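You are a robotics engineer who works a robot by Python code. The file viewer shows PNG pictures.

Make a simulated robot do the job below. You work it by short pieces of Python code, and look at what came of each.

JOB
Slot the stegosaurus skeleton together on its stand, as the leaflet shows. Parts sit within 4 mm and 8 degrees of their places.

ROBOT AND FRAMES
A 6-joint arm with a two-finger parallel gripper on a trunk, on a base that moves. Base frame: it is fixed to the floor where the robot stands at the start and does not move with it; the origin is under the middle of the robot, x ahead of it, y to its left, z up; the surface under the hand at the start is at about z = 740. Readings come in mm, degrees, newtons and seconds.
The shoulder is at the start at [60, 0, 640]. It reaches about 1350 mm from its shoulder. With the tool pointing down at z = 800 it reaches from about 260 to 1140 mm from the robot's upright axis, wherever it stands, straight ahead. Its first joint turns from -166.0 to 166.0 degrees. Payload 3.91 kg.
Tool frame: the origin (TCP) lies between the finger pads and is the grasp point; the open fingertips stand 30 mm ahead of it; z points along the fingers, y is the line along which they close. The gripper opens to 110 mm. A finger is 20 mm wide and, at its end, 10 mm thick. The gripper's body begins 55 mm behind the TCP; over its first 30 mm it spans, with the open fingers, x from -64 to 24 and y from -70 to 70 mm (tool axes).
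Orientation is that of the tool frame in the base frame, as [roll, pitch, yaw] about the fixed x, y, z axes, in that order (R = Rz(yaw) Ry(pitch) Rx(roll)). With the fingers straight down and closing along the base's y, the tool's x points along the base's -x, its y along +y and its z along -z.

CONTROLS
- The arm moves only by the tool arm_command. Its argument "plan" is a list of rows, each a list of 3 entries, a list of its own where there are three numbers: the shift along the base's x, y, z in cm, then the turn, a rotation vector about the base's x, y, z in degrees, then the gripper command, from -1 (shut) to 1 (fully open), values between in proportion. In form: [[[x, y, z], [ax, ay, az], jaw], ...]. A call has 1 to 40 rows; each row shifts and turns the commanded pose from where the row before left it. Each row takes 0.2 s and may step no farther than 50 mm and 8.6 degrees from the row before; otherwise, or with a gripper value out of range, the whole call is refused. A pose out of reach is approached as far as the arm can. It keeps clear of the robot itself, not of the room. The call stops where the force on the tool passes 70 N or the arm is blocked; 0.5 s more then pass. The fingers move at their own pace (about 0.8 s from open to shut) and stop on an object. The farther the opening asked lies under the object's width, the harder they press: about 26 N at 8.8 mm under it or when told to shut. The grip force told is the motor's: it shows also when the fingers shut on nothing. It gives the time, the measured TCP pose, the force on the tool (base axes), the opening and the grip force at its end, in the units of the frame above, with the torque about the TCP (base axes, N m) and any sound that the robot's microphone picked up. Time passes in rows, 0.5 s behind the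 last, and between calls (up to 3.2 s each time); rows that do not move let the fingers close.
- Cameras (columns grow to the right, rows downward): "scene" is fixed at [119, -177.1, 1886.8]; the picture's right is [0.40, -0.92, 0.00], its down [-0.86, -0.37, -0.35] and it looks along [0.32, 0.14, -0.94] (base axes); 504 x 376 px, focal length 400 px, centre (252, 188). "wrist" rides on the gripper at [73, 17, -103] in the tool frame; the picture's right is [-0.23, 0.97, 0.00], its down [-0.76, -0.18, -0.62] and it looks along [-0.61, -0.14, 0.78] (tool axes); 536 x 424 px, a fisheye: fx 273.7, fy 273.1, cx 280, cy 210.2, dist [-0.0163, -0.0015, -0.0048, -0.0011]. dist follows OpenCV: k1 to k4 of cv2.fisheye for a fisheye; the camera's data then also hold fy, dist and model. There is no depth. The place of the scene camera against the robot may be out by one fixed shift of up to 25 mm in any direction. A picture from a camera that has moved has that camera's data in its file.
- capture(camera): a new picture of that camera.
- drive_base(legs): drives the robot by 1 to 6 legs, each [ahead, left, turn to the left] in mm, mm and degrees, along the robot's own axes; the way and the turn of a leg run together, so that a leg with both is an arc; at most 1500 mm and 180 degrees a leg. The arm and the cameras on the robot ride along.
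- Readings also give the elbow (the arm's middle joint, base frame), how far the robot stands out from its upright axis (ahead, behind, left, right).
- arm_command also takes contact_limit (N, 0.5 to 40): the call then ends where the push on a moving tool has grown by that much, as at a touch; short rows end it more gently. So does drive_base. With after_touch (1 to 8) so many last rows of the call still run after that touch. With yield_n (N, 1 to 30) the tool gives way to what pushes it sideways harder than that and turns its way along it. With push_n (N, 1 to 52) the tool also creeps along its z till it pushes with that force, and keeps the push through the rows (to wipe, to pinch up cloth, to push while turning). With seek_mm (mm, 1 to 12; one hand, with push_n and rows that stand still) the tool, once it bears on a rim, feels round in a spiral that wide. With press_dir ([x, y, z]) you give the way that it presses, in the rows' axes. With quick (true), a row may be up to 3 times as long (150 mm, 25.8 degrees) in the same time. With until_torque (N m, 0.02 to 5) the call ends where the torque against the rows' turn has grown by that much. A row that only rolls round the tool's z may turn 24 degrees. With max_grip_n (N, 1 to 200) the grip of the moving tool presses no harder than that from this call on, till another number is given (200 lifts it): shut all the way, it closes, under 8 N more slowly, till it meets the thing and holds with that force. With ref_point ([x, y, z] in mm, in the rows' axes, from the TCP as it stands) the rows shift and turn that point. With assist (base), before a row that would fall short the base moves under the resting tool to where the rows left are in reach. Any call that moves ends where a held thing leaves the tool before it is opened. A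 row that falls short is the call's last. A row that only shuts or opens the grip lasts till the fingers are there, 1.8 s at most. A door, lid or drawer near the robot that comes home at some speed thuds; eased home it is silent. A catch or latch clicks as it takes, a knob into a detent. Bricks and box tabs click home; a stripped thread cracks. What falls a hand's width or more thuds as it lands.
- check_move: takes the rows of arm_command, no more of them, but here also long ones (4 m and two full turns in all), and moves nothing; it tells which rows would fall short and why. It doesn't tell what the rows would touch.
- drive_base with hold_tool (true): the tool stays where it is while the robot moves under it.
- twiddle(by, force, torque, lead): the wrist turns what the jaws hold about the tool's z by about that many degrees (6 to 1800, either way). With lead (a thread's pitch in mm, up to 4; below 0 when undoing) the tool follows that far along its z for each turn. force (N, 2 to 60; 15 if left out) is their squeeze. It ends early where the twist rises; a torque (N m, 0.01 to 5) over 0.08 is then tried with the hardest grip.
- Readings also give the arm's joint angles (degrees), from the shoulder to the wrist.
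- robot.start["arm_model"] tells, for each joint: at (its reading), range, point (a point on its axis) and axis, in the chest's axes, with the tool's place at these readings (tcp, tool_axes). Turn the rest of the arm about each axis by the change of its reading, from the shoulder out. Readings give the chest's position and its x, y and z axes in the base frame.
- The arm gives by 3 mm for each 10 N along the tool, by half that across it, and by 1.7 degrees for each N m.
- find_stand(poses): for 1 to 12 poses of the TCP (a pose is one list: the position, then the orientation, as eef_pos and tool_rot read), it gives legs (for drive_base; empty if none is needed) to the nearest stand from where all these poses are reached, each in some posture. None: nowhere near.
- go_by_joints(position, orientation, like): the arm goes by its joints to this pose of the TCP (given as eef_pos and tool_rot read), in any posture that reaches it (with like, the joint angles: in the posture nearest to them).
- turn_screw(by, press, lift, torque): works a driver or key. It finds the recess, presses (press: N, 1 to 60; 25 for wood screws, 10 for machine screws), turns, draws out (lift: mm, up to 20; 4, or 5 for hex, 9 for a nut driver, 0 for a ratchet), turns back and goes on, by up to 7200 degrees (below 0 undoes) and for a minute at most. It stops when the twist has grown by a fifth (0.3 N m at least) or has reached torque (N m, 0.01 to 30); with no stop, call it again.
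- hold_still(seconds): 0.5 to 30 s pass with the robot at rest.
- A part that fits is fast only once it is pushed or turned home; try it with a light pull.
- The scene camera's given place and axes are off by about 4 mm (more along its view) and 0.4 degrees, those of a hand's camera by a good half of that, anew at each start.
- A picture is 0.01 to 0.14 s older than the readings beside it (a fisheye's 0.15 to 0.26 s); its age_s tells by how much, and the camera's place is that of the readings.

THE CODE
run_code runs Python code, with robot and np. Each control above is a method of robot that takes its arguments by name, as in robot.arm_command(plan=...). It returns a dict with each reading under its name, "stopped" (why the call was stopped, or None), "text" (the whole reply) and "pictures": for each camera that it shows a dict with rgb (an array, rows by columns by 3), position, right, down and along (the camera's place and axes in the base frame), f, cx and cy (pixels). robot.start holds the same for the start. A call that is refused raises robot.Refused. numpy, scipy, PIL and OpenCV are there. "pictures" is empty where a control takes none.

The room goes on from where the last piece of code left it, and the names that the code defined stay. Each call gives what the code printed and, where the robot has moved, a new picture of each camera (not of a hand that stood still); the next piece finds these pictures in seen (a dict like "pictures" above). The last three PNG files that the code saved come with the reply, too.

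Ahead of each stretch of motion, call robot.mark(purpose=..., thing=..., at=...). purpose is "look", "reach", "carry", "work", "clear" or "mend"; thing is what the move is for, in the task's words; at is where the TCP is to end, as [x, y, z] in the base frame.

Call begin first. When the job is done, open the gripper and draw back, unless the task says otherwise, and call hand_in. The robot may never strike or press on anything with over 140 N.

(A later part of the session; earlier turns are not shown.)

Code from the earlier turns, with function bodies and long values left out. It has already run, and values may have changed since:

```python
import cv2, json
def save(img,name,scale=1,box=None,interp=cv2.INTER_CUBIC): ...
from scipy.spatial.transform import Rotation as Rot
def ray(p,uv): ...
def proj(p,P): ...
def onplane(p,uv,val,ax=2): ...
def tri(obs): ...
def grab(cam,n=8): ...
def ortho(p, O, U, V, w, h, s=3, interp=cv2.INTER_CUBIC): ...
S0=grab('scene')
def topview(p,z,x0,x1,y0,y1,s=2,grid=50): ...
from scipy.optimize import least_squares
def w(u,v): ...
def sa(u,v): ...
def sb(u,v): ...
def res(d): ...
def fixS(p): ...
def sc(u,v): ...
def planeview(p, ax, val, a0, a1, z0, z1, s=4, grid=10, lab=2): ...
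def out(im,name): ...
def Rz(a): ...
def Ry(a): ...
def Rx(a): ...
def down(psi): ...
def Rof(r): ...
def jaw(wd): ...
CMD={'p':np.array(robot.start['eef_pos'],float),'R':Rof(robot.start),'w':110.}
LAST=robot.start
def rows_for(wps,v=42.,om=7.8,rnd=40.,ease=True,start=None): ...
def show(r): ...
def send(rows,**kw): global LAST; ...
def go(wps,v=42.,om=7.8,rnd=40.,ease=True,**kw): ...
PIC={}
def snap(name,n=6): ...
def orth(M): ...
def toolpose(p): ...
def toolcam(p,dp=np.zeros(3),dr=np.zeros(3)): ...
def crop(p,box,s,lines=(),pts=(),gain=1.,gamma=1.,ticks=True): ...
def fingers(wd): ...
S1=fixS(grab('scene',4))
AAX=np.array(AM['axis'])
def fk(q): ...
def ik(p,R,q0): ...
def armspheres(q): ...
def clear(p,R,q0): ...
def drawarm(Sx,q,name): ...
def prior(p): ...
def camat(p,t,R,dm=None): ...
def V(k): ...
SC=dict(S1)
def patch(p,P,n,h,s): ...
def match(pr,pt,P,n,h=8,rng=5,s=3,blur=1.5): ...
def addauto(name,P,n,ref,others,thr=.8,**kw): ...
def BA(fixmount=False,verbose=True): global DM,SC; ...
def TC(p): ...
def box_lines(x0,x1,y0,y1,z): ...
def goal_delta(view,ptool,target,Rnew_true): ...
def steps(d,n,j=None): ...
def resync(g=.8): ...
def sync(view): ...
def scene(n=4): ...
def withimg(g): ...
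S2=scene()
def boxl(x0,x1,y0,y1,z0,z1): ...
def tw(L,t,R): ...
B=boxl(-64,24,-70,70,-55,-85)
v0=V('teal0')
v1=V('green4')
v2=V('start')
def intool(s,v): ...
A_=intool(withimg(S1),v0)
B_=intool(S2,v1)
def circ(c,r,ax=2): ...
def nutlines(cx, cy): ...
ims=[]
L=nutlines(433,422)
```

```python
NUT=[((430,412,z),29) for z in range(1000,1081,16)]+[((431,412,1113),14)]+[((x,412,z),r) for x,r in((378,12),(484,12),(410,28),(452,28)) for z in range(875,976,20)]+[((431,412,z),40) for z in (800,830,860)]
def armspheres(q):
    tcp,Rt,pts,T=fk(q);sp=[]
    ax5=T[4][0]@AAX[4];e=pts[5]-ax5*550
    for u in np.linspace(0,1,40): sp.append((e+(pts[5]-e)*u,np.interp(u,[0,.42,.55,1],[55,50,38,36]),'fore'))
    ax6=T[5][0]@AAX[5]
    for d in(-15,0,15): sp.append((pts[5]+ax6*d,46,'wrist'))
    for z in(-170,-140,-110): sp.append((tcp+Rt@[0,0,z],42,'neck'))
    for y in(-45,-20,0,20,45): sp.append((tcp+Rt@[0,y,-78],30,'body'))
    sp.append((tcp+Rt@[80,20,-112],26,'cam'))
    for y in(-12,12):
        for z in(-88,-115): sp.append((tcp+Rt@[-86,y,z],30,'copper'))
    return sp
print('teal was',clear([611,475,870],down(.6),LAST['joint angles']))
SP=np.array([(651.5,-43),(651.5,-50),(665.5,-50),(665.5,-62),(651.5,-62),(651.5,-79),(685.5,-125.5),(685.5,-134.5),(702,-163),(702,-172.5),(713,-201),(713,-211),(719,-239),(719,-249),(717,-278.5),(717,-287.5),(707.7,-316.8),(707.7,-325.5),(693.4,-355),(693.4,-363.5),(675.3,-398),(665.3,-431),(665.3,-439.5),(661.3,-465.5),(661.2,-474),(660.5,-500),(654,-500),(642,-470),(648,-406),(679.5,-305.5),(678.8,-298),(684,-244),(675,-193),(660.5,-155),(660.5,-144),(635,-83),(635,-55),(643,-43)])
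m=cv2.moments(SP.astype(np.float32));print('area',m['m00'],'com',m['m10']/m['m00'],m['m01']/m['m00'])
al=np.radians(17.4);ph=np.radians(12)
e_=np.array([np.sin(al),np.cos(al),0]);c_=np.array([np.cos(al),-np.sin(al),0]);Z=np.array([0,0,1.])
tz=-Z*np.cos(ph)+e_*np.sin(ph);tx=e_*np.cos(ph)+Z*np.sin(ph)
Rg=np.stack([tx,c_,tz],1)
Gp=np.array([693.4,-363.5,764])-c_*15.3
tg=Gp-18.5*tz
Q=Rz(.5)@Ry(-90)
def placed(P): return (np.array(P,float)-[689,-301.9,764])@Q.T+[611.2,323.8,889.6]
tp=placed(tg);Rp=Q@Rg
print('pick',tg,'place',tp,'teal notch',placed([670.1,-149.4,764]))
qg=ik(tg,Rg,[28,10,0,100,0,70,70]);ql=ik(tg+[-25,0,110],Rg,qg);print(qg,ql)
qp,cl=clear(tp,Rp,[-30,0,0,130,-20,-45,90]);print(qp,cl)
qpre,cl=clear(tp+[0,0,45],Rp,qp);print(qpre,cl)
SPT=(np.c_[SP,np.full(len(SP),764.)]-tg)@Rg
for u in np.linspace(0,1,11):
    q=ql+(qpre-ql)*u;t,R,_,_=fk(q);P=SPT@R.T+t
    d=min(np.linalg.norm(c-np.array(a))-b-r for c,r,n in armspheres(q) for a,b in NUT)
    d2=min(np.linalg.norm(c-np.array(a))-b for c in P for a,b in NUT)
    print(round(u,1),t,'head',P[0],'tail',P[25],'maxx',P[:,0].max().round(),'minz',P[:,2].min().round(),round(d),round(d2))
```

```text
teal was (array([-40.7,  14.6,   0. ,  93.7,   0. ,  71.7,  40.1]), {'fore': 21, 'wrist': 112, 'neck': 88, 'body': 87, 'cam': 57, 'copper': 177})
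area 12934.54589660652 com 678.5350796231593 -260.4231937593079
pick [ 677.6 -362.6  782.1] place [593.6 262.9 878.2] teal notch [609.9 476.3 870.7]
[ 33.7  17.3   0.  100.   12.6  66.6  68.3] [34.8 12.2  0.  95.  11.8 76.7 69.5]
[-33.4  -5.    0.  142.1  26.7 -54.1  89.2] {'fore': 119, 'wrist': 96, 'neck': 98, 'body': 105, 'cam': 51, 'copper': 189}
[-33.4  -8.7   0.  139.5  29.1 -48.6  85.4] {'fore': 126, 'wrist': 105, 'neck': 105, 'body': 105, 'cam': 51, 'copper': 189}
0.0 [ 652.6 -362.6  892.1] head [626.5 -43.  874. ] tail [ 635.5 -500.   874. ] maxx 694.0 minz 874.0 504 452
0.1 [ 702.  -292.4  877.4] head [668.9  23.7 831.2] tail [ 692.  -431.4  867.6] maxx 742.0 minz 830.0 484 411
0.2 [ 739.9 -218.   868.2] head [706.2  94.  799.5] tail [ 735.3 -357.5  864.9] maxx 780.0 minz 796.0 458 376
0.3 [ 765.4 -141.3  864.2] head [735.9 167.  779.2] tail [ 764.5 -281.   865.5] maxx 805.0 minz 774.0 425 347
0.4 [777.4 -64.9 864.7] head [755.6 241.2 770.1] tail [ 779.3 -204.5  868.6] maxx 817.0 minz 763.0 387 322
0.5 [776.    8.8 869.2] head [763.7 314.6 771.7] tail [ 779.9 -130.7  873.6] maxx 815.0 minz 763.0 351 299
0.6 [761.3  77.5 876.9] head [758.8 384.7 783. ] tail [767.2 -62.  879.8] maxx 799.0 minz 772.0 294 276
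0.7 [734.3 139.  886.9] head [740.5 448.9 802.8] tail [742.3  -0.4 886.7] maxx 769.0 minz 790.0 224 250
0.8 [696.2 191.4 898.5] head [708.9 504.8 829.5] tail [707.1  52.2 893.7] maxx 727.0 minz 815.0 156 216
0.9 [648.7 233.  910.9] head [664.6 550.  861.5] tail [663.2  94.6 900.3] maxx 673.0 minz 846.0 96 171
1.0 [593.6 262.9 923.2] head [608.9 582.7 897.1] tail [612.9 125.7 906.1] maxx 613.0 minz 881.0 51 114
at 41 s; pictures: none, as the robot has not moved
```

```python
def carry_wps(tg,Rg,tp,Rp,h=30):
    return [(tg+[-5,0,70],None,None),([612,-70,975],Ry(-22)@Rg,None),([598,130,990],Ry(-52)@Rg,None),(tp+[0,0,100],Rp,None),(tp+[0,0,h],None,None)]
rows,ps=rows_for(carry_wps(tg,Rg,tp,Rp),start=dict(p=tg+[0,0,20],R=Rg,w=0.),rnd=45,om=5.5,v=38)
q=qg
for t,R,_ in ps:
    q=ik(t,R,q);P=SPT@R.T+t
    d=min(np.linalg.norm(c-np.array(a))-b-r for c,r,n in armspheres(q) for a,b in NUT)
    print(t,q,'head',P[36],'maxx',P[:,0].max().round(),round(d))
```

```text
[ 676.3 -362.6  816.1] [33.7 16.   0.  98.  12.3 69.8 69. ] head [633.6 -55.  798. ] maxx 718.0 506
[ 673.2 -360.   842.2] [33.7 14.9  0.  96.8 12.2 72.  69.5] head [630.6 -52.4 824. ] maxx 715.0 504
[ 667.3 -336.9  862.9] [32.7 12.2  0.  98.2 13.3 71.7 70.1] head [625.3 -29.3 843.4] maxx 709.0 498
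[ 660.5 -303.9  876.8] [ 31.    9.    0.  100.9  14.9  69.8  70.8] head [619.4   3.7 855.4] maxx 703.0 492
[ 653.6 -270.9  890.6] [ 29.2   5.9   0.  103.4  16.3  68.   71.7] head [613.5  36.7 867.5] maxx 697.0 486
[ 646.8 -237.8  904.5] [ 27.2   2.9   0.  105.6  17.6  66.2  72.8] head [607.7  69.8 879.7] maxx 691.0 480
[ 639.9 -204.8  918.4] [ 25.   -0.    0.  107.6  18.8  64.4  74.2] head [601.9 102.8 891.9] maxx 684.0 472
[ 633.1 -171.7  932.3] [ 22.5  -2.8   0.  109.4  19.7  62.6  75.9] head [596.3 135.9 904.2] maxx 678.0 463
[ 626.2 -138.7  946.1] [ 19.9  -5.6   0.  111.   20.3  60.7  78. ] head [590.7 168.9 916.5] maxx 671.0 453
[ 619.4 -105.6  960. ] [ 16.9  -8.1   0.  112.3  20.6  58.7  80.4] head [585.2 202.  928.8] maxx 664.0 445
[613.7 -72.  970.9] [ 13.6 -10.6   0.  113.9  20.9  55.5  82.8] head [581.3 235.6 937.8] maxx 659.0 414
[609.8 -37.5 977.2] [  9.9 -13.    0.  116.   21.4  50.5  84.9] head [580.  270.1 941.8] maxx 655.0 377
[607.3  -2.4 980.1] [  5.7 -15.1   0.  118.5  21.5  44.   87.1] head [580.8 305.2 942.1] maxx 652.0 340
[604.8  32.8 982.7] [  1.1 -16.9   0.  120.9  20.5  36.9  90.3] head [581.9 340.4 942.4] maxx 649.0 302
[602.3  68.  985.4] [ -3.9 -18.3   0.  123.   17.6  29.7  95.1] head [583.3 375.6 943.1] maxx 645.0 264
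[600.  102.5 987.8] [ -9.1 -19.2   0.  124.8  11.2  22.3 103. ] head [584.8 410.1 944. ] maxx 641.0 227
[598.2 131.1 988.8] [-13.7 -19.6   0.  126.6  -0.2  15.3 115.3] head [587.1 438.7 943.8] maxx 637.0 196
[597.2 152.9 988. ] [-17.2 -19.6   0.  128.4 -24.2   9.2 139.7] head [590.  460.5 942.3] maxx 634.0 172
[596.6 171.4 986.3] [-20.3 -19.3   0.  130.2 -79.6   7.3 194.9] head [593.2 479.  940.3] maxx 631.0 151
[596.  189.9 984.7] [ -23.3  -18.6    0.   131.8 -119.2   12.1  234.3] head [596.5 497.5 938.6] maxx 627.0 131
[595.4 208.3 983.1] [ -26.1  -17.6    0.   133.2 -133.6   19.3  248.4] head [599.8 516.  937.3] maxx 623.0 112
[594.8 226.8 981.4] [ -28.8  -16.1    0.   134.4 -140.4   26.9  254.7] head [603.  534.5 936.4] maxx 619.0 92
[594.2 245.3 979.8] [ -31.3  -14.3    0.   135.3 -144.5   34.8  258.2] head [606.1 553.  935.8] maxx 615.0 73
[593.8 258.9 969. ] [ -32.9  -12.2    0.   136.4 -147.4   41.6  260.8] head [608.4 566.6 926.1] maxx 613.0 59
[593.6 262.9 942.5] [ -33.4  -10.     0.   138.3 -149.7   46.3  263.7] head [609.  570.7 899.8] maxx 613.0 51
[593.6 262.9 919.7] [ -33.4   -8.4    0.   139.8 -151.1   49.   265.7] head [609.  570.7 877. ] maxx 613.0 51
[593.6 262.9 908.2] [ -33.4   -7.5    0.   140.4 -151.7   50.4  266.7] head [609.  570.7 865.6] maxx 613.0 51
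at 41 s; pictures: none, as the robot has not moved
```

```python
def release(wps,wd=22,thing=None,nxt=None,nclear=3,up=.6,**kw):
    """open in place, then flow on; marks: clear for the first rows, reach for the rest"""
    c=CMD['p'].copy();st=dict(p=c+[0,0,up],R=CMD['R'],w=float(wd))
    rows,ps=rows_for(wps,start=st,**kw)
    robot.mark(purpose='reach',thing=nxt,at=[float(a) for a in wps[-1][0]])
    return send(steps([0,0,up],1,jaw(wd))+rows)
sync('green4');CMD['p']=CMD['p']-[0,0,.6]
robot.mark(purpose='clear',thing='green hind legs',at=[613,324,950])
r=send(steps([0,0,.6],1,jaw(22)))
pre=tg-45*tz
robot.mark(purpose='reach',thing='spine',at=pre.tolist())
r=go([([613,323.5,955],None,30),([640,-200,930],down(-85),52),(pre-35*tz,Rg,52),(pre,None,None)],rnd=25)
p=snap('sp0');v=V('sp0');print(v['t'])
out(crop(p,(0,0,536,300),2.7),'a.png')
out(topview(v,767,630,740,-460,-270,7,10),'b.png')
S3=scene()
```

```text
t 42.1 pos [614.4, 323.6, 890.4] err [ 0.6 -0.4 -0. ] rerr [0.01, -0.01, -0.07] F [-1.1, 0.5, -0.5] M [0.01, -0.01, -0.01] w 22.0 g 0.1 stop None
    ["joints allow a turn about the tool's z of: [140.0, -200.0]"]
t 47.8 pos [673.8, -369.8, 825.3] err [-1.1  1.7 -0.8] rerr [-0.18, -0.25, 0.44] F [0.5, 0.2, 0.4] M [0.03, 0.0, -0.02] w 51.7 g 0.2 stop None
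    ["joints allow a turn about the tool's z of: [100.0, -240.0]"]
[ 674.6 -370.4  825.5]
at 48 s; pictures: scene, wrist, a.png, b.png
```

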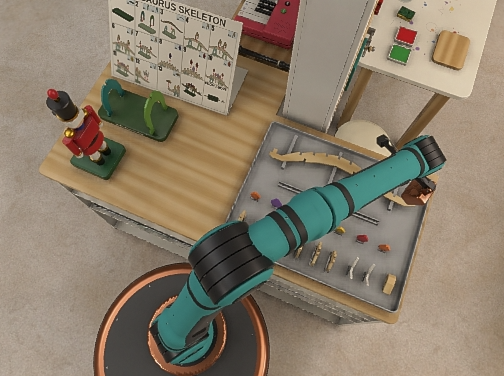

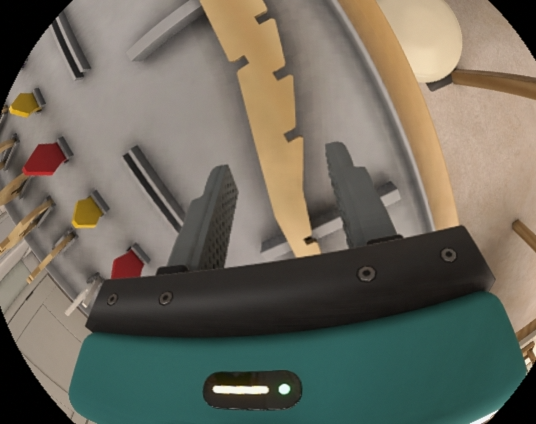

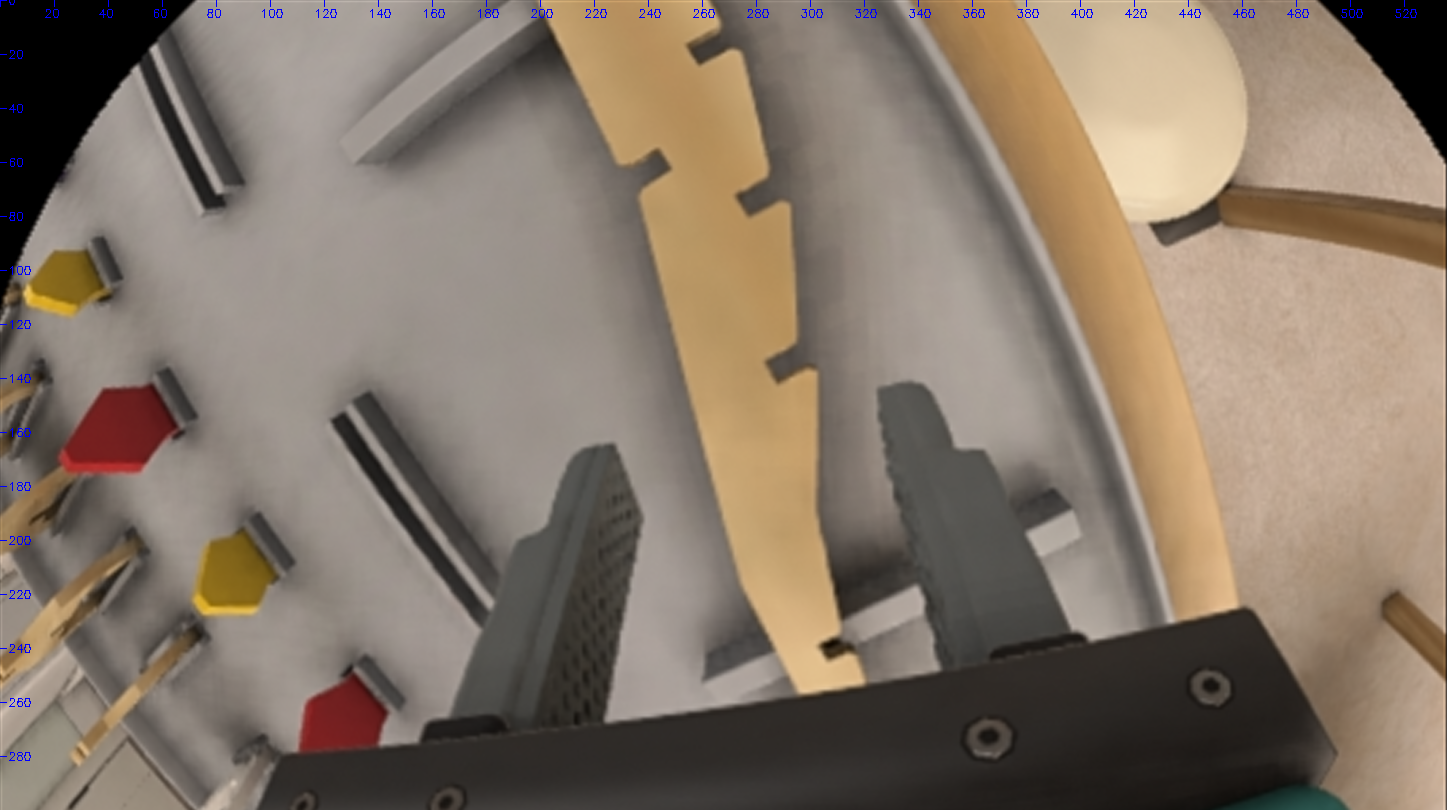

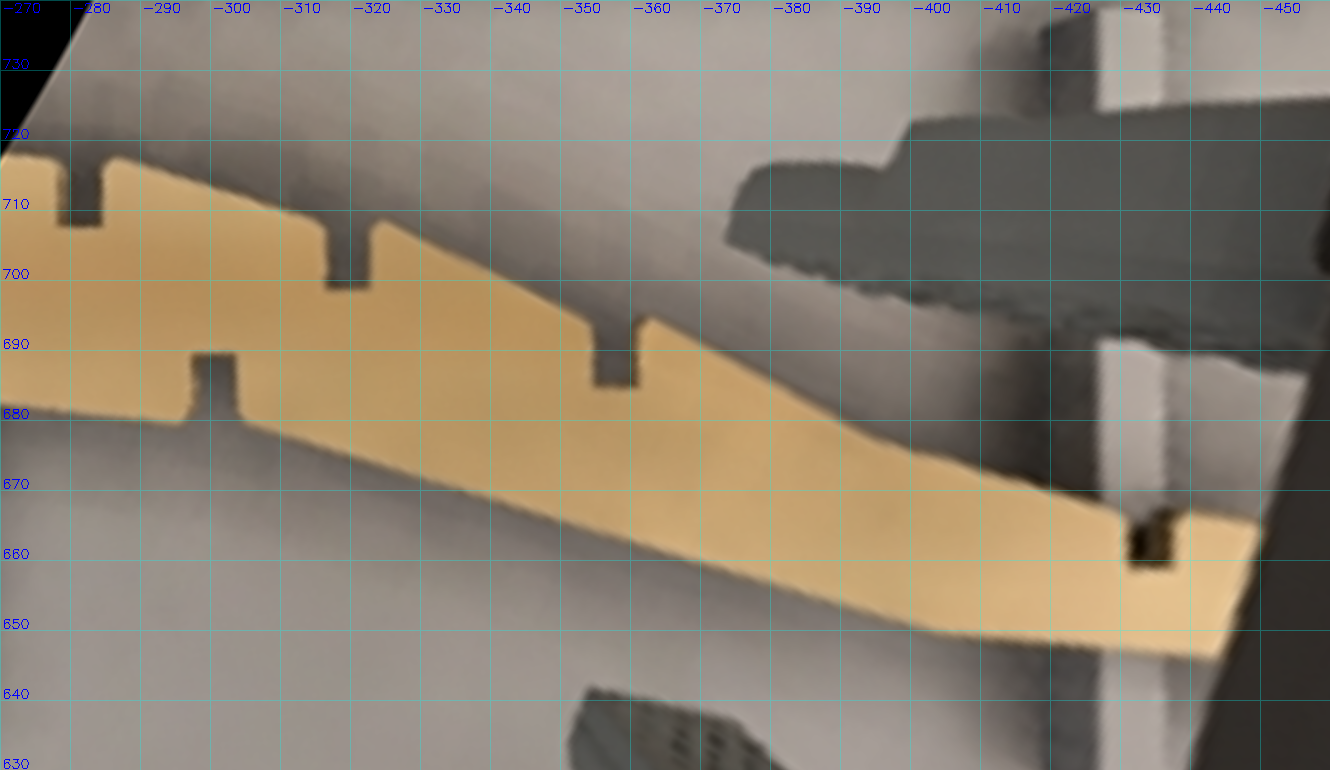

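```python
sync('sp0')
al=np.radians(17.0)
e_=np.array([np.sin(al),np.cos(al),0]);c_=np.array([np.cos(al),-np.sin(al),0])
tz=-Z*np.cos(ph)+e_*np.sin(ph);tx=e_*np.cos(ph)+Z*np.sin(ph);Rg=np.stack([tx,c_,tz],1)
Gp=np.array([694.7,-362.8,764])-c_*15.45;tg=Gp-18.8*tz;print(tg)
robot.mark(purpose='reach',thing='spine',at=tg.tolist())
rows,ps=rows_for([(tg-20*tz,Rg,46),(tg,None,44)],v=18)
r=send(rows)
p=snap('sp1');v=V('sp1');print(v['t'])
out(crop(p,(120,0,440,290),4,fingers(44)and tw(fingers(44),v['t'],v['R']) and [],gamma=.8),'a.png')
im=topview(v,767,640,730,-420,-280,9,10)
for sg in(-1,1):
    a_=[v['t']+v['R']@[x,sg*15.45,18.8-x*np.tan(ph)*-1] for x in(-10,10)]
    cv2.line(im,*[(int((-280-q[1])*9),int((730-q[0])*9)) for q in a_],(255,0,0),1)
out(im,'b.png')
```

```text
[ 678.8 -362.   782.4]
t 49.6 pos [677.8, -363.1, 783.1] err [-1.  -1.1  0.7] rerr [0.47, 0.16, -0.04] F [0.4, -0.1, -0.2] M [0.04, -0.01, 0.03] w 44.7 g 0.1 stop None
    ["joints allow a turn about the tool's z of: [100.0, -240.0]"]
[ 678.9 -362.8  782.7]
at 50 s; pictures: scene, wrist, a.png, b.png
```

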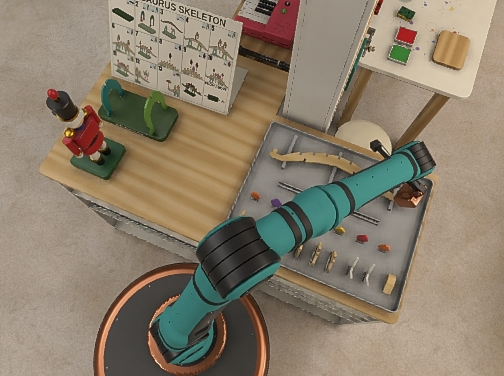

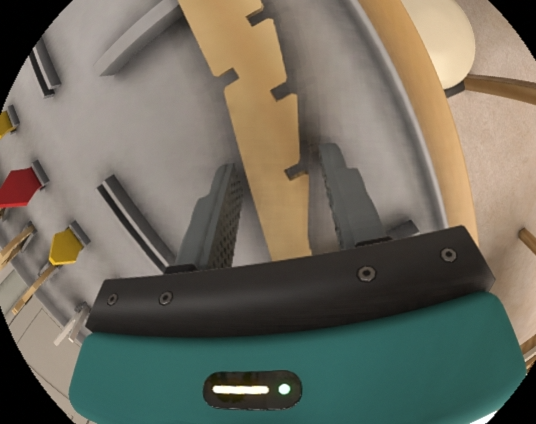

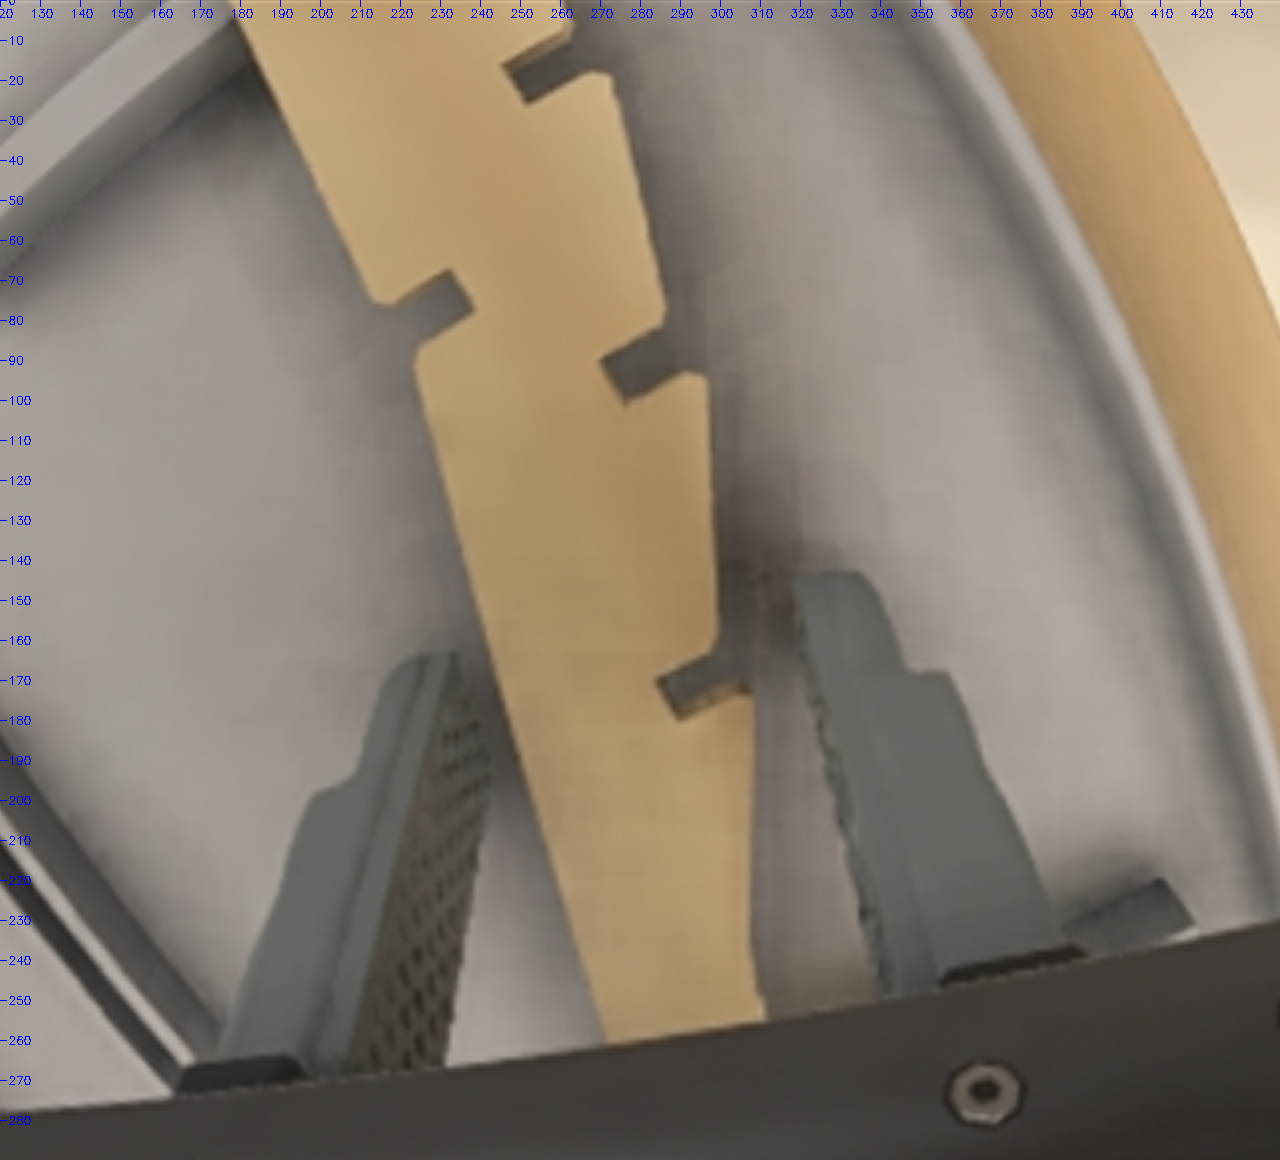

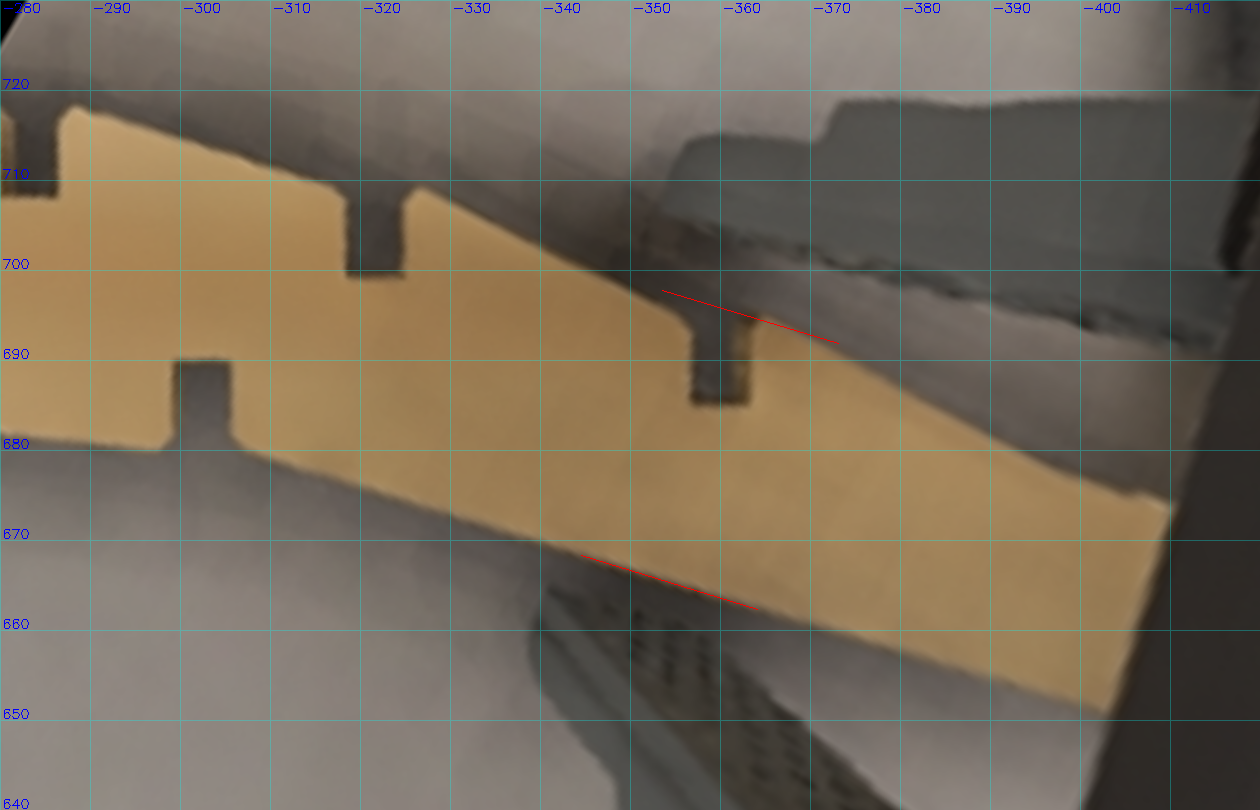

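```python
d=-1.2*e_+.3*c_
r=send(steps(d,1,jaw(36))+steps([0,0,0],1,-1))
p=snap('sp2',3)
robot.mark(purpose='carry',thing='spine',at=(CMD['p']+[0,0,30]).tolist())
r=go([(CMD['p']+[0,0,30],None,None)],v=16)
p=snap('sp3')
out(np.concatenate([crop(PIC['sp2'],(170,0,370,280),3.5,gamma=.8),crop(p,(170,0,370,280),3.5,gamma=.8)],1),'a.png')
S4=scene();out(crop(S4,(255,120,445,235),7),'b.png')
```

```text
t 50.3 pos [678.1, -365.0, 781.9] err [-0.6 -1.7 -0.5] rerr [0.37, 0.19, -0.04] F [-0.7, 0.2, -0.7] M [-0.04, 0.02, 0.04] w 30.3 g 26.1 stop None
    ["joints allow a turn about the tool's z of: [100.0, -240.0]"]
t 51.6 pos [678.5, -363.4, 812.0] err [-0.2 -0.1 -0.4] rerr [0.37, 0.19, -0.04] F [0.1, -1.2, -0.7] M [-0.05, 0.02, 0.01] w 30.2 g 25.9 stop None
    ["joints allow a turn about the tool's z of: [100.0, -240.0]"]
at 52 s; pictures: scene, wrist, a.png, b.png
```

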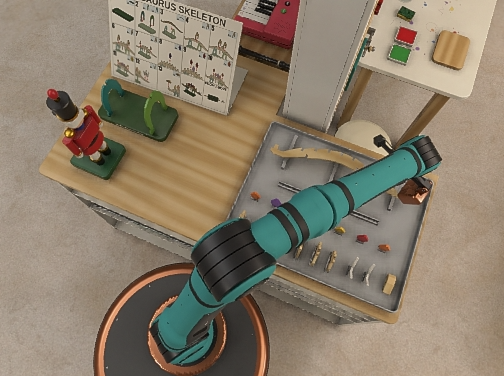

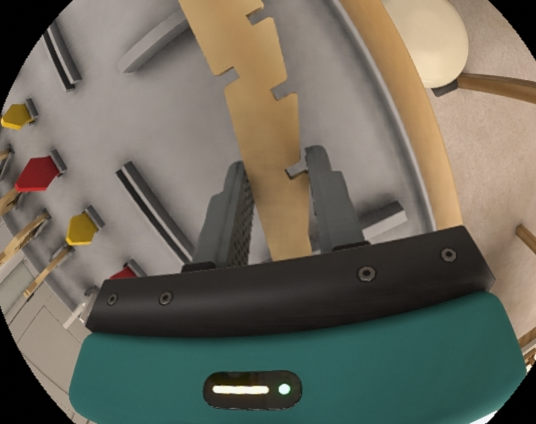

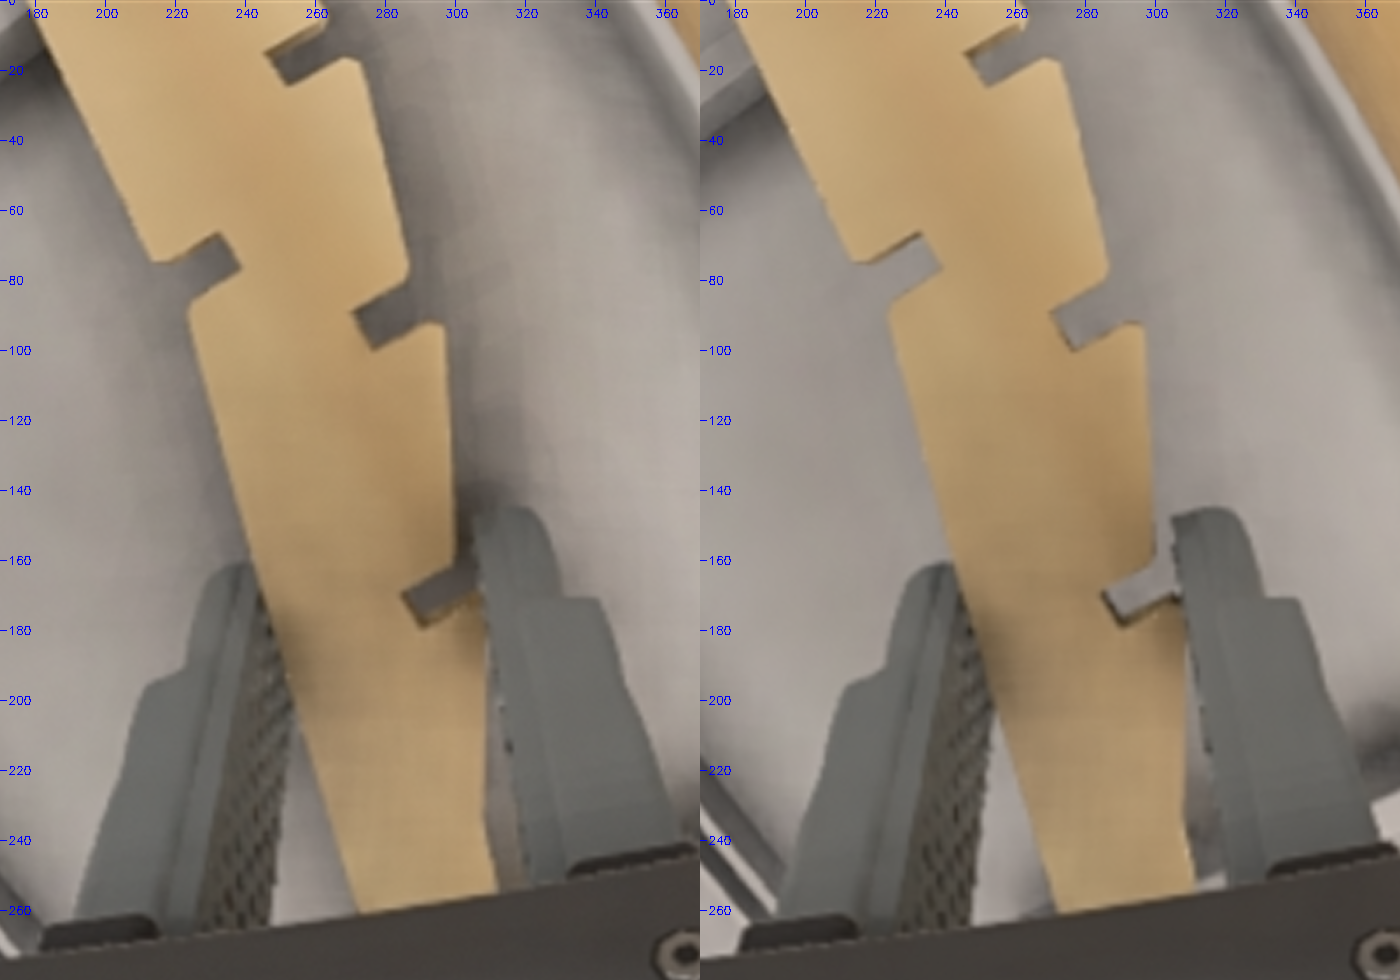

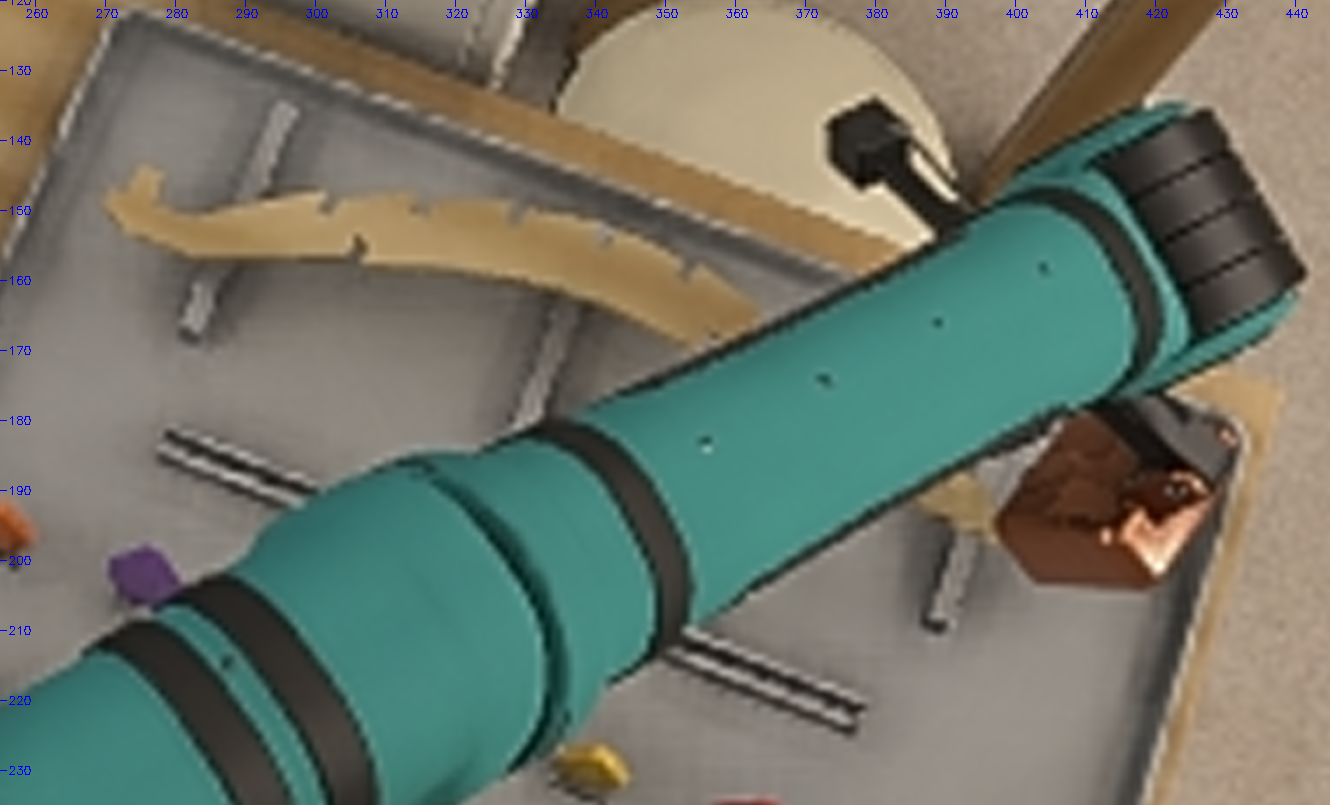

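```python
v2=V('sp2')
hn=onplane(v2,[(232.3,66.3),(238.6,76.3)],767).mean(0);n7=onplane(v2,[(284.5,169.5),(290,179.5)],767).mean(0);n5=onplane(v2,[(245.5,14.5),(252,24.7)],767).mean(0);print(hn,n7-hn,n5-hn)
SPO=v2['R'].T@(np.array([hn[0],hn[1],764])-v2['t'])   # hind notch bottom, tool frame
SPR=v2['R'].T.copy()                                     # tray axes in tool frame
Rp=Q@SPR.T
HN=np.array([611.2,323.8,889.6]);tp=HN-Rp@SPO;print(SPO,tp)
SPT=(np.c_[SP,np.full(len(SP),764.)]-[689,-301.9,764])@SPR.T+SPO
ax_t=SPR@[0,1,0]
from scipy.interpolate import PchipInterpolator
sync('sp3')
qa=ik(CMD['p'],CMD['R'],LAST['joint angles']);qb=ik(tp+[0,0,75],Rp,[-33,-8,0,139,28,-48,86]);print(qa,qb)
def joint_blend(Ps,qa,qb,J6,wax=3.):
    out_=[];q=qa.copy()
    for i,(p,j6) in enumerate(zip(Ps,J6)):
        u=(j6-qa[5])/(qb[5]-qa[5]);j5=qa[4]+(qb[4]-qa[4])*u
        def f(x):
            qq=np.array([x[0],x[1],0,x[2],x[3],j6,x[4]]);t,R,_,_=fk(qq);a=R@ax_t
            return np.r_[10*(t-p),wax*57.3*(a-np.array([-.0087*u,1,0]))[[0,2]],1.0*(x[3]-j5)]
        s=least_squares(f,q[[0,1,3,4,6]]);x=s.x;q=np.array([x[0],x[1],0,x[2],x[3],j6,x[4]]);out_.append(q)
    return np.array(out_)
_,ps=rows_for([(CMD['p']+[-5,0,45],None,None),([612,-70,972],None,None),([598,130,988],None,None),(tp+[0,0,100],None,None),(tp+[0,0,75],None,None)],rnd=45,v=26)
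Ps=np.array([p for p,_,_ in ps]);n=len(Ps)
s_=np.linspace(0,1,n);u=np.clip((s_-.08)/.9,0,1);u=PchipInterpolator([0,.15,.4,.65,.88,1],[0,.05,.25,.58,.93,1])(u)
QS=joint_blend(Ps,qa,qb,qa[5]+(qb[5]-qa[5])*u,wax=.6)
for q in QS:
    t,R,_,_=fk(q);P=SPT@R.T+t
    d=min(np.linalg.norm(c-np.array(a))-b-r for c,r,n in armspheres(q) for a,b in NUT)
    print(t,q,'head',P[36],'maxx',P[:,0].max().round(),round(d))
```

```text
[ 689.4 -303.6  767. ] [ -4.6 -57.9   0. ] [18.6 19.4  0. ]
[56.  -6.9 31.4] [593.  262.9 878.3]
[33.7 16.6  0.  97.7 12.4 70.  68.6] [-33.3 -10.9   0.  137.6  30.7 -44.5  82.6]
[ 677.8 -364.   822.1] [33.8 15.9  0.  97.5 12.5 70.  68.6] head [635.4 -56.5 800.8] maxx 719.0 506
[ 675.6 -363.5  841.6] [33.9 14.6  0.  97.2 12.7 70.  68.4] head [634.2 -56.2 815. ] maxx 718.0 504
[ 671.7 -352.9  860. ] [33.4 12.9  0.  97.6 12.9 70.  69. ] head [631.3 -45.9 829.5] maxx 714.0 501
[ 666.9 -330.7  870.3] [32.1 10.8  0.  99.2 13.  69.4 70.1] head [627.  -23.8 837.5] maxx 710.0 495
[ 661.9 -307.   879.5] [ 30.7   8.6   0.  101.   13.4  68.2  71.2] head [623.1  -0.4 843.4] maxx 706.0 491
[ 656.9 -283.3  888.7] [ 29.2   6.4   0.  102.9  13.8  66.6  72.4] head [619.7  23.  848.5] maxx 701.0 487
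[ 651.9 -259.6  898. ] [ 27.7   4.    0.  104.7  14.2  64.7  73.5] head [616.7  46.3 853.2] maxx 697.0 482
[ 646.9 -235.9  907.2] [ 26.1   1.7   0.  106.6  14.7  62.6  74.6] head [614.4  69.6 857.7] maxx 693.0 476
[ 641.9 -212.2  916.5] [ 24.3  -0.8   0.  108.6  15.3  59.8  75.8] head [613.1  92.7 861.5] maxx 690.0 470
[ 637.  -188.5  925.7] [ 22.5  -3.4   0.  110.7  15.9  56.5  76.9] head [612.8 115.7 865.2] maxx 686.0 462
[ 632.  -164.8  935. ] [ 20.5  -6.    0.  112.8  16.6  52.9  78. ] head [613.5 138.7 869.2] maxx 683.0 454
[ 627.  -141.1  944.2] [ 18.5  -8.5   0.  114.9  17.2  48.9  79.2] head [614.8 161.8 874.2] maxx 680.0 448
[ 622.  -117.5  953.5] [ 16.2 -11.    0.  117.   17.9  44.7  80.5] head [616.4 185.  880.5] maxx 676.0 440
[617.3 -93.6 962.2] [ 13.8 -13.3   0.  118.9  18.5  40.3  81.8] head [617.9 208.6 887.9] maxx 672.0 413
[613.4 -69.2 968.9] [ 11.1 -15.4   0.  121.   19.1  35.4  83.1] head [619.8 233.  894.7] maxx 669.0 385
[610.5 -44.2 973.5] [  8.2 -17.2   0.  123.1  19.7  30.   84.3] head [622.  258.2 900.9] maxx 665.0 358
[608.4 -18.5 976.1] [  5.  -18.6   0.  125.2  20.4  24.1  85.3] head [623.9 284.3 906.4] maxx 662.0 331
[606.6   7.2 978.2] [  1.7 -19.7   0.  127.3  21.2  18.   86.1] head [624.7 310.7 912. ] maxx 658.0 305
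[604.8  33.  980.2] [ -1.8 -20.5   0.  129.2  22.   11.7  86.6] head [624.2 337.3 918.1] maxx 654.0 279
[603.   58.8 982.3] [ -5.4 -21.    0.  130.9  22.8   5.4  86.9] head [622.3 363.9 924.3] maxx 648.0 253
[601.2  84.5 984.4] [ -9.  -21.1   0.  132.4  23.7  -1.2  86.7] head [619.9 390.3 930.1] maxx 642.0 228
[599.5 110.3 985.9] [-12.8 -20.8   0.  133.9  24.8  -8.5  86.1] head [618.7 416.6 934.7] maxx 637.0 202
[598.  136.1 986.3] [-16.7 -20.1   0.  135.2  26.  -16.3  85.3] head [618.3 442.8 937.6] maxx 631.0 177
[596.8 161.9 985.5] [-20.6 -18.8   0.  136.1  27.1 -23.7  84.4] head [618.4 468.8 939. ] maxx 626.0 151
[595.8 187.7 983.8] [-24.2 -17.2   0.  136.7  28.2 -30.3  83.5] head [617.8 494.9 939.1] maxx 622.0 126
[594.8 213.6 981.9] [-27.5 -15.6   0.  136.8  29.1 -35.4  82.8] head [615.  521.  938.4] maxx 617.0 102
[593.9 239.4 980.1] [-30.4 -14.    0.  136.5  29.8 -38.9  82.2] head [609.7 547.2 937. ] maxx 613.0 78
[593.1 260.1 975.1] [-32.6 -12.4   0.  136.4  30.3 -41.8  81.8] head [606.  568.1 932.2] maxx 615.0 59
[593.  262.9 961.4] [-33.2 -11.4   0.  137.2  30.6 -43.9  82.2] head [608.4 570.7 918.8] maxx 613.0 54
[593.  262.9 953.3] [-33.3 -10.9   0.  137.6  30.7 -44.5  82.6] head [609.  570.7 910.6] maxx 613.0 52
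at 52 s; pictures: none, as the robot has not moved
```

```python
qb=ik(tp+[0,0,85],Rp,qb)
_,ps=rows_for([(CMD['p']+[-5,0,50],None,None),([612,-70,992],None,None),([598,130,1010],None,None),(tp+[0,0,120],None,None),(tp+[0,0,85],None,None)],rnd=45,v=28)
Ps=np.array([p for p,_,_ in ps]);n=len(Ps)
s_=np.linspace(0,1,n);u=np.clip((s_-.08)/.9,0,1);u=PchipInterpolator([0,.15,.4,.65,.88,1],[0,.05,.25,.58,.93,1])(u)
QS=joint_blend(Ps,qa,qb,qa[5]+(qb[5]-qa[5])*u,wax=.6)
poses=[fk(q)[:2] for q in QS[:-2]]+[(tp+[0,0,h],Rp) for h in (96,78,60,46,37,33)]
def rows_from(poses,j,st=None):
    st=st or CMD;pp,RR=st['p'],st['R'];rows=[]
    for i,(p,R) in enumerate(poses):
        rows.append([list(map(float,(p-pp)/10)),list(map(float,Rot.from_matrix(R@RR.T).as_rotvec(degrees=True))),j[i] if hasattr(j,'__len__') else j]);pp,RR=p,R
    return rows
rowsS=rows_from(poses,-1)
for (t,R),rw in zip(poses,rowsS):
    P=SPT@R.T+t;print(t,round(np.linalg.norm(rw[0])*10),round(np.linalg.norm(rw[1]),1),'head',P[36])
print(len(rowsS),robot.check_move(plan=rowsS)['text'])
```

```text
[ 677.8 -364.   822.8] 11 0.9 head [635.5 -56.5 801.3]
[ 675.7 -363.6  843.7] 21 1.8 head [634.4 -56.4 816.5]
[ 671.9 -353.4  864.4] 23 1.5 head [631.8 -46.5 832.6]
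[ 666.9 -330.8  876.9] 26 1.1 head [627.6 -24.1 842.1]
[ 661.7 -306.   887.9] 28 1.6 head [623.8   0.5 849.2]
[ 656.5 -281.1  898.8] 28 2.0 head [620.4  24.9 855.6]
[ 651.2 -256.3  909.8] 28 2.3 head [617.7  49.3 861.8]
[ 646.  -231.4  920.7] 28 2.7 head [615.7  73.6 867.6]
[ 640.8 -206.6  931.7] 28 3.3 head [614.8  97.8 872.9]
[ 635.5 -181.8  942.7] 28 3.8 head [615.1 122.  878.3]
[ 630.3 -156.9  953.6] 28 4.1 head [616.2 146.1 884.5]
[ 625.1 -132.1  964.6] 28 4.4 head [617.8 170.4 892. ]
[ 619.9 -107.2  975.5] 28 4.5 head [619.4 194.9 901. ]
[615.3 -81.9 984.9] 27 4.6 head [620.9 220.1 910.3]
[611.7 -55.7 991.6] 27 4.8 head [622.6 246.5 918.5]
[609.1 -28.8 995.7] 27 4.9 head [624.1 274.  925.6]
[607.2  -1.3 998.2] 28 4.9 head [624.6 302.2 932. ]
[ 605.3   26.2 1000.7] 28 5.0 head [623.7 330.5 938.8]
[ 603.3   53.6 1003.1] 28 4.9 head [621.4 358.9 945.6]
[ 601.4   81.1 1005.6] 28 4.8 head [618.  387.2 952.1]
[ 599.6  108.6 1007.5] 28 5.1 head [615.6 415.2 957.2]
[ 598.   136.1 1008. ] 28 5.1 head [614.6 443.1 960.1]
[ 596.8  163.6 1006.9] 28 4.7 head [614.5 470.8 960.9]
[ 595.7  191.1 1004.6] 28 4.0 head [614.  498.5 960.2]
[ 594.7  218.6 1002.2] 28 3.0 head [611.6 526.3 958.8]
[593.6 246.1 999.8] 28 2.2 head [606.2 554.  956.8]
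[593.  261.9 988.3] 20 0.8 head [604.9 569.9 945.4]
[593.  262.9 974.3] 14 0.9 head [609.  570.7 931.6]
[593.  262.9 956.3] 18 0.0 head [609.  570.7 913.6]
[593.  262.9 938.3] 18 0.0 head [609.  570.7 895.6]
[593.  262.9 924.3] 14 0.0 head [609.  570.7 881.6]
[593.  262.9 915.3] 9 0.0 head [609.  570.7 872.6]
[593.  262.9 911.3] 4 0.0 head [609.  570.7 868.6]
33 every row is in reach
at 52 s; pictures: scene, wrist
```

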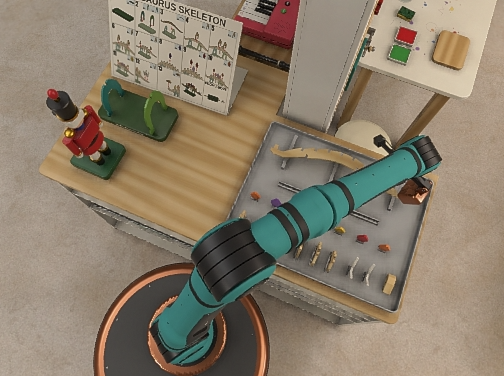

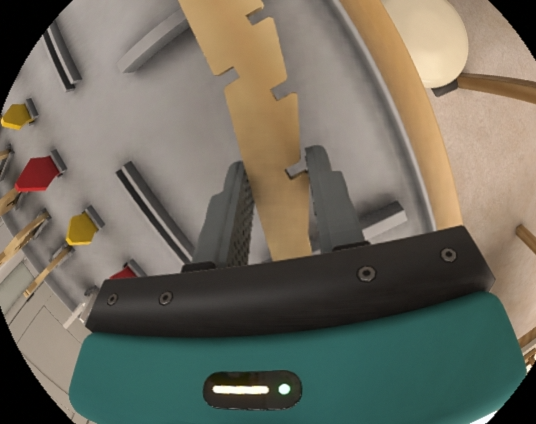

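```python
poses=[fk(q)[:2] for q in QS[:-2]]+[(tp+[0,0,h],Rp) for h in (96,78,61,50,45)]
robot.mark(purpose='carry',thing='spine',at=(tp+[0,0,45]).tolist())
r=send(rows_from(poses,-1));print(r['joint angles'])
p=snap('sp4');v=V('sp4');print(v['t'])
S5=scene();out(crop(S5,(70,40,260,180),7),'b.png')
out(crop(p,(0,0,536,300),2.7),'a.png')
```

```text
t 59.7 pos [592.5, 261.9, 924.4] err [-0.5 -1.   1.1] rerr [0.4, 0.02, -0.11] F [0.9, -0.6, -0.6] M [-0.05, 0.03, 0.0] w 30.2 g 25.7 stop None
    ["joints allow a turn about the tool's z of: [80.0, -250.0]"]
[-33.6, -9.4, 0.0, 139.7, 29.5, -48.0, 84.9]
[593.  262.9 924.7]
at 60 s; pictures: scene, wrist, b.png, a.png
```

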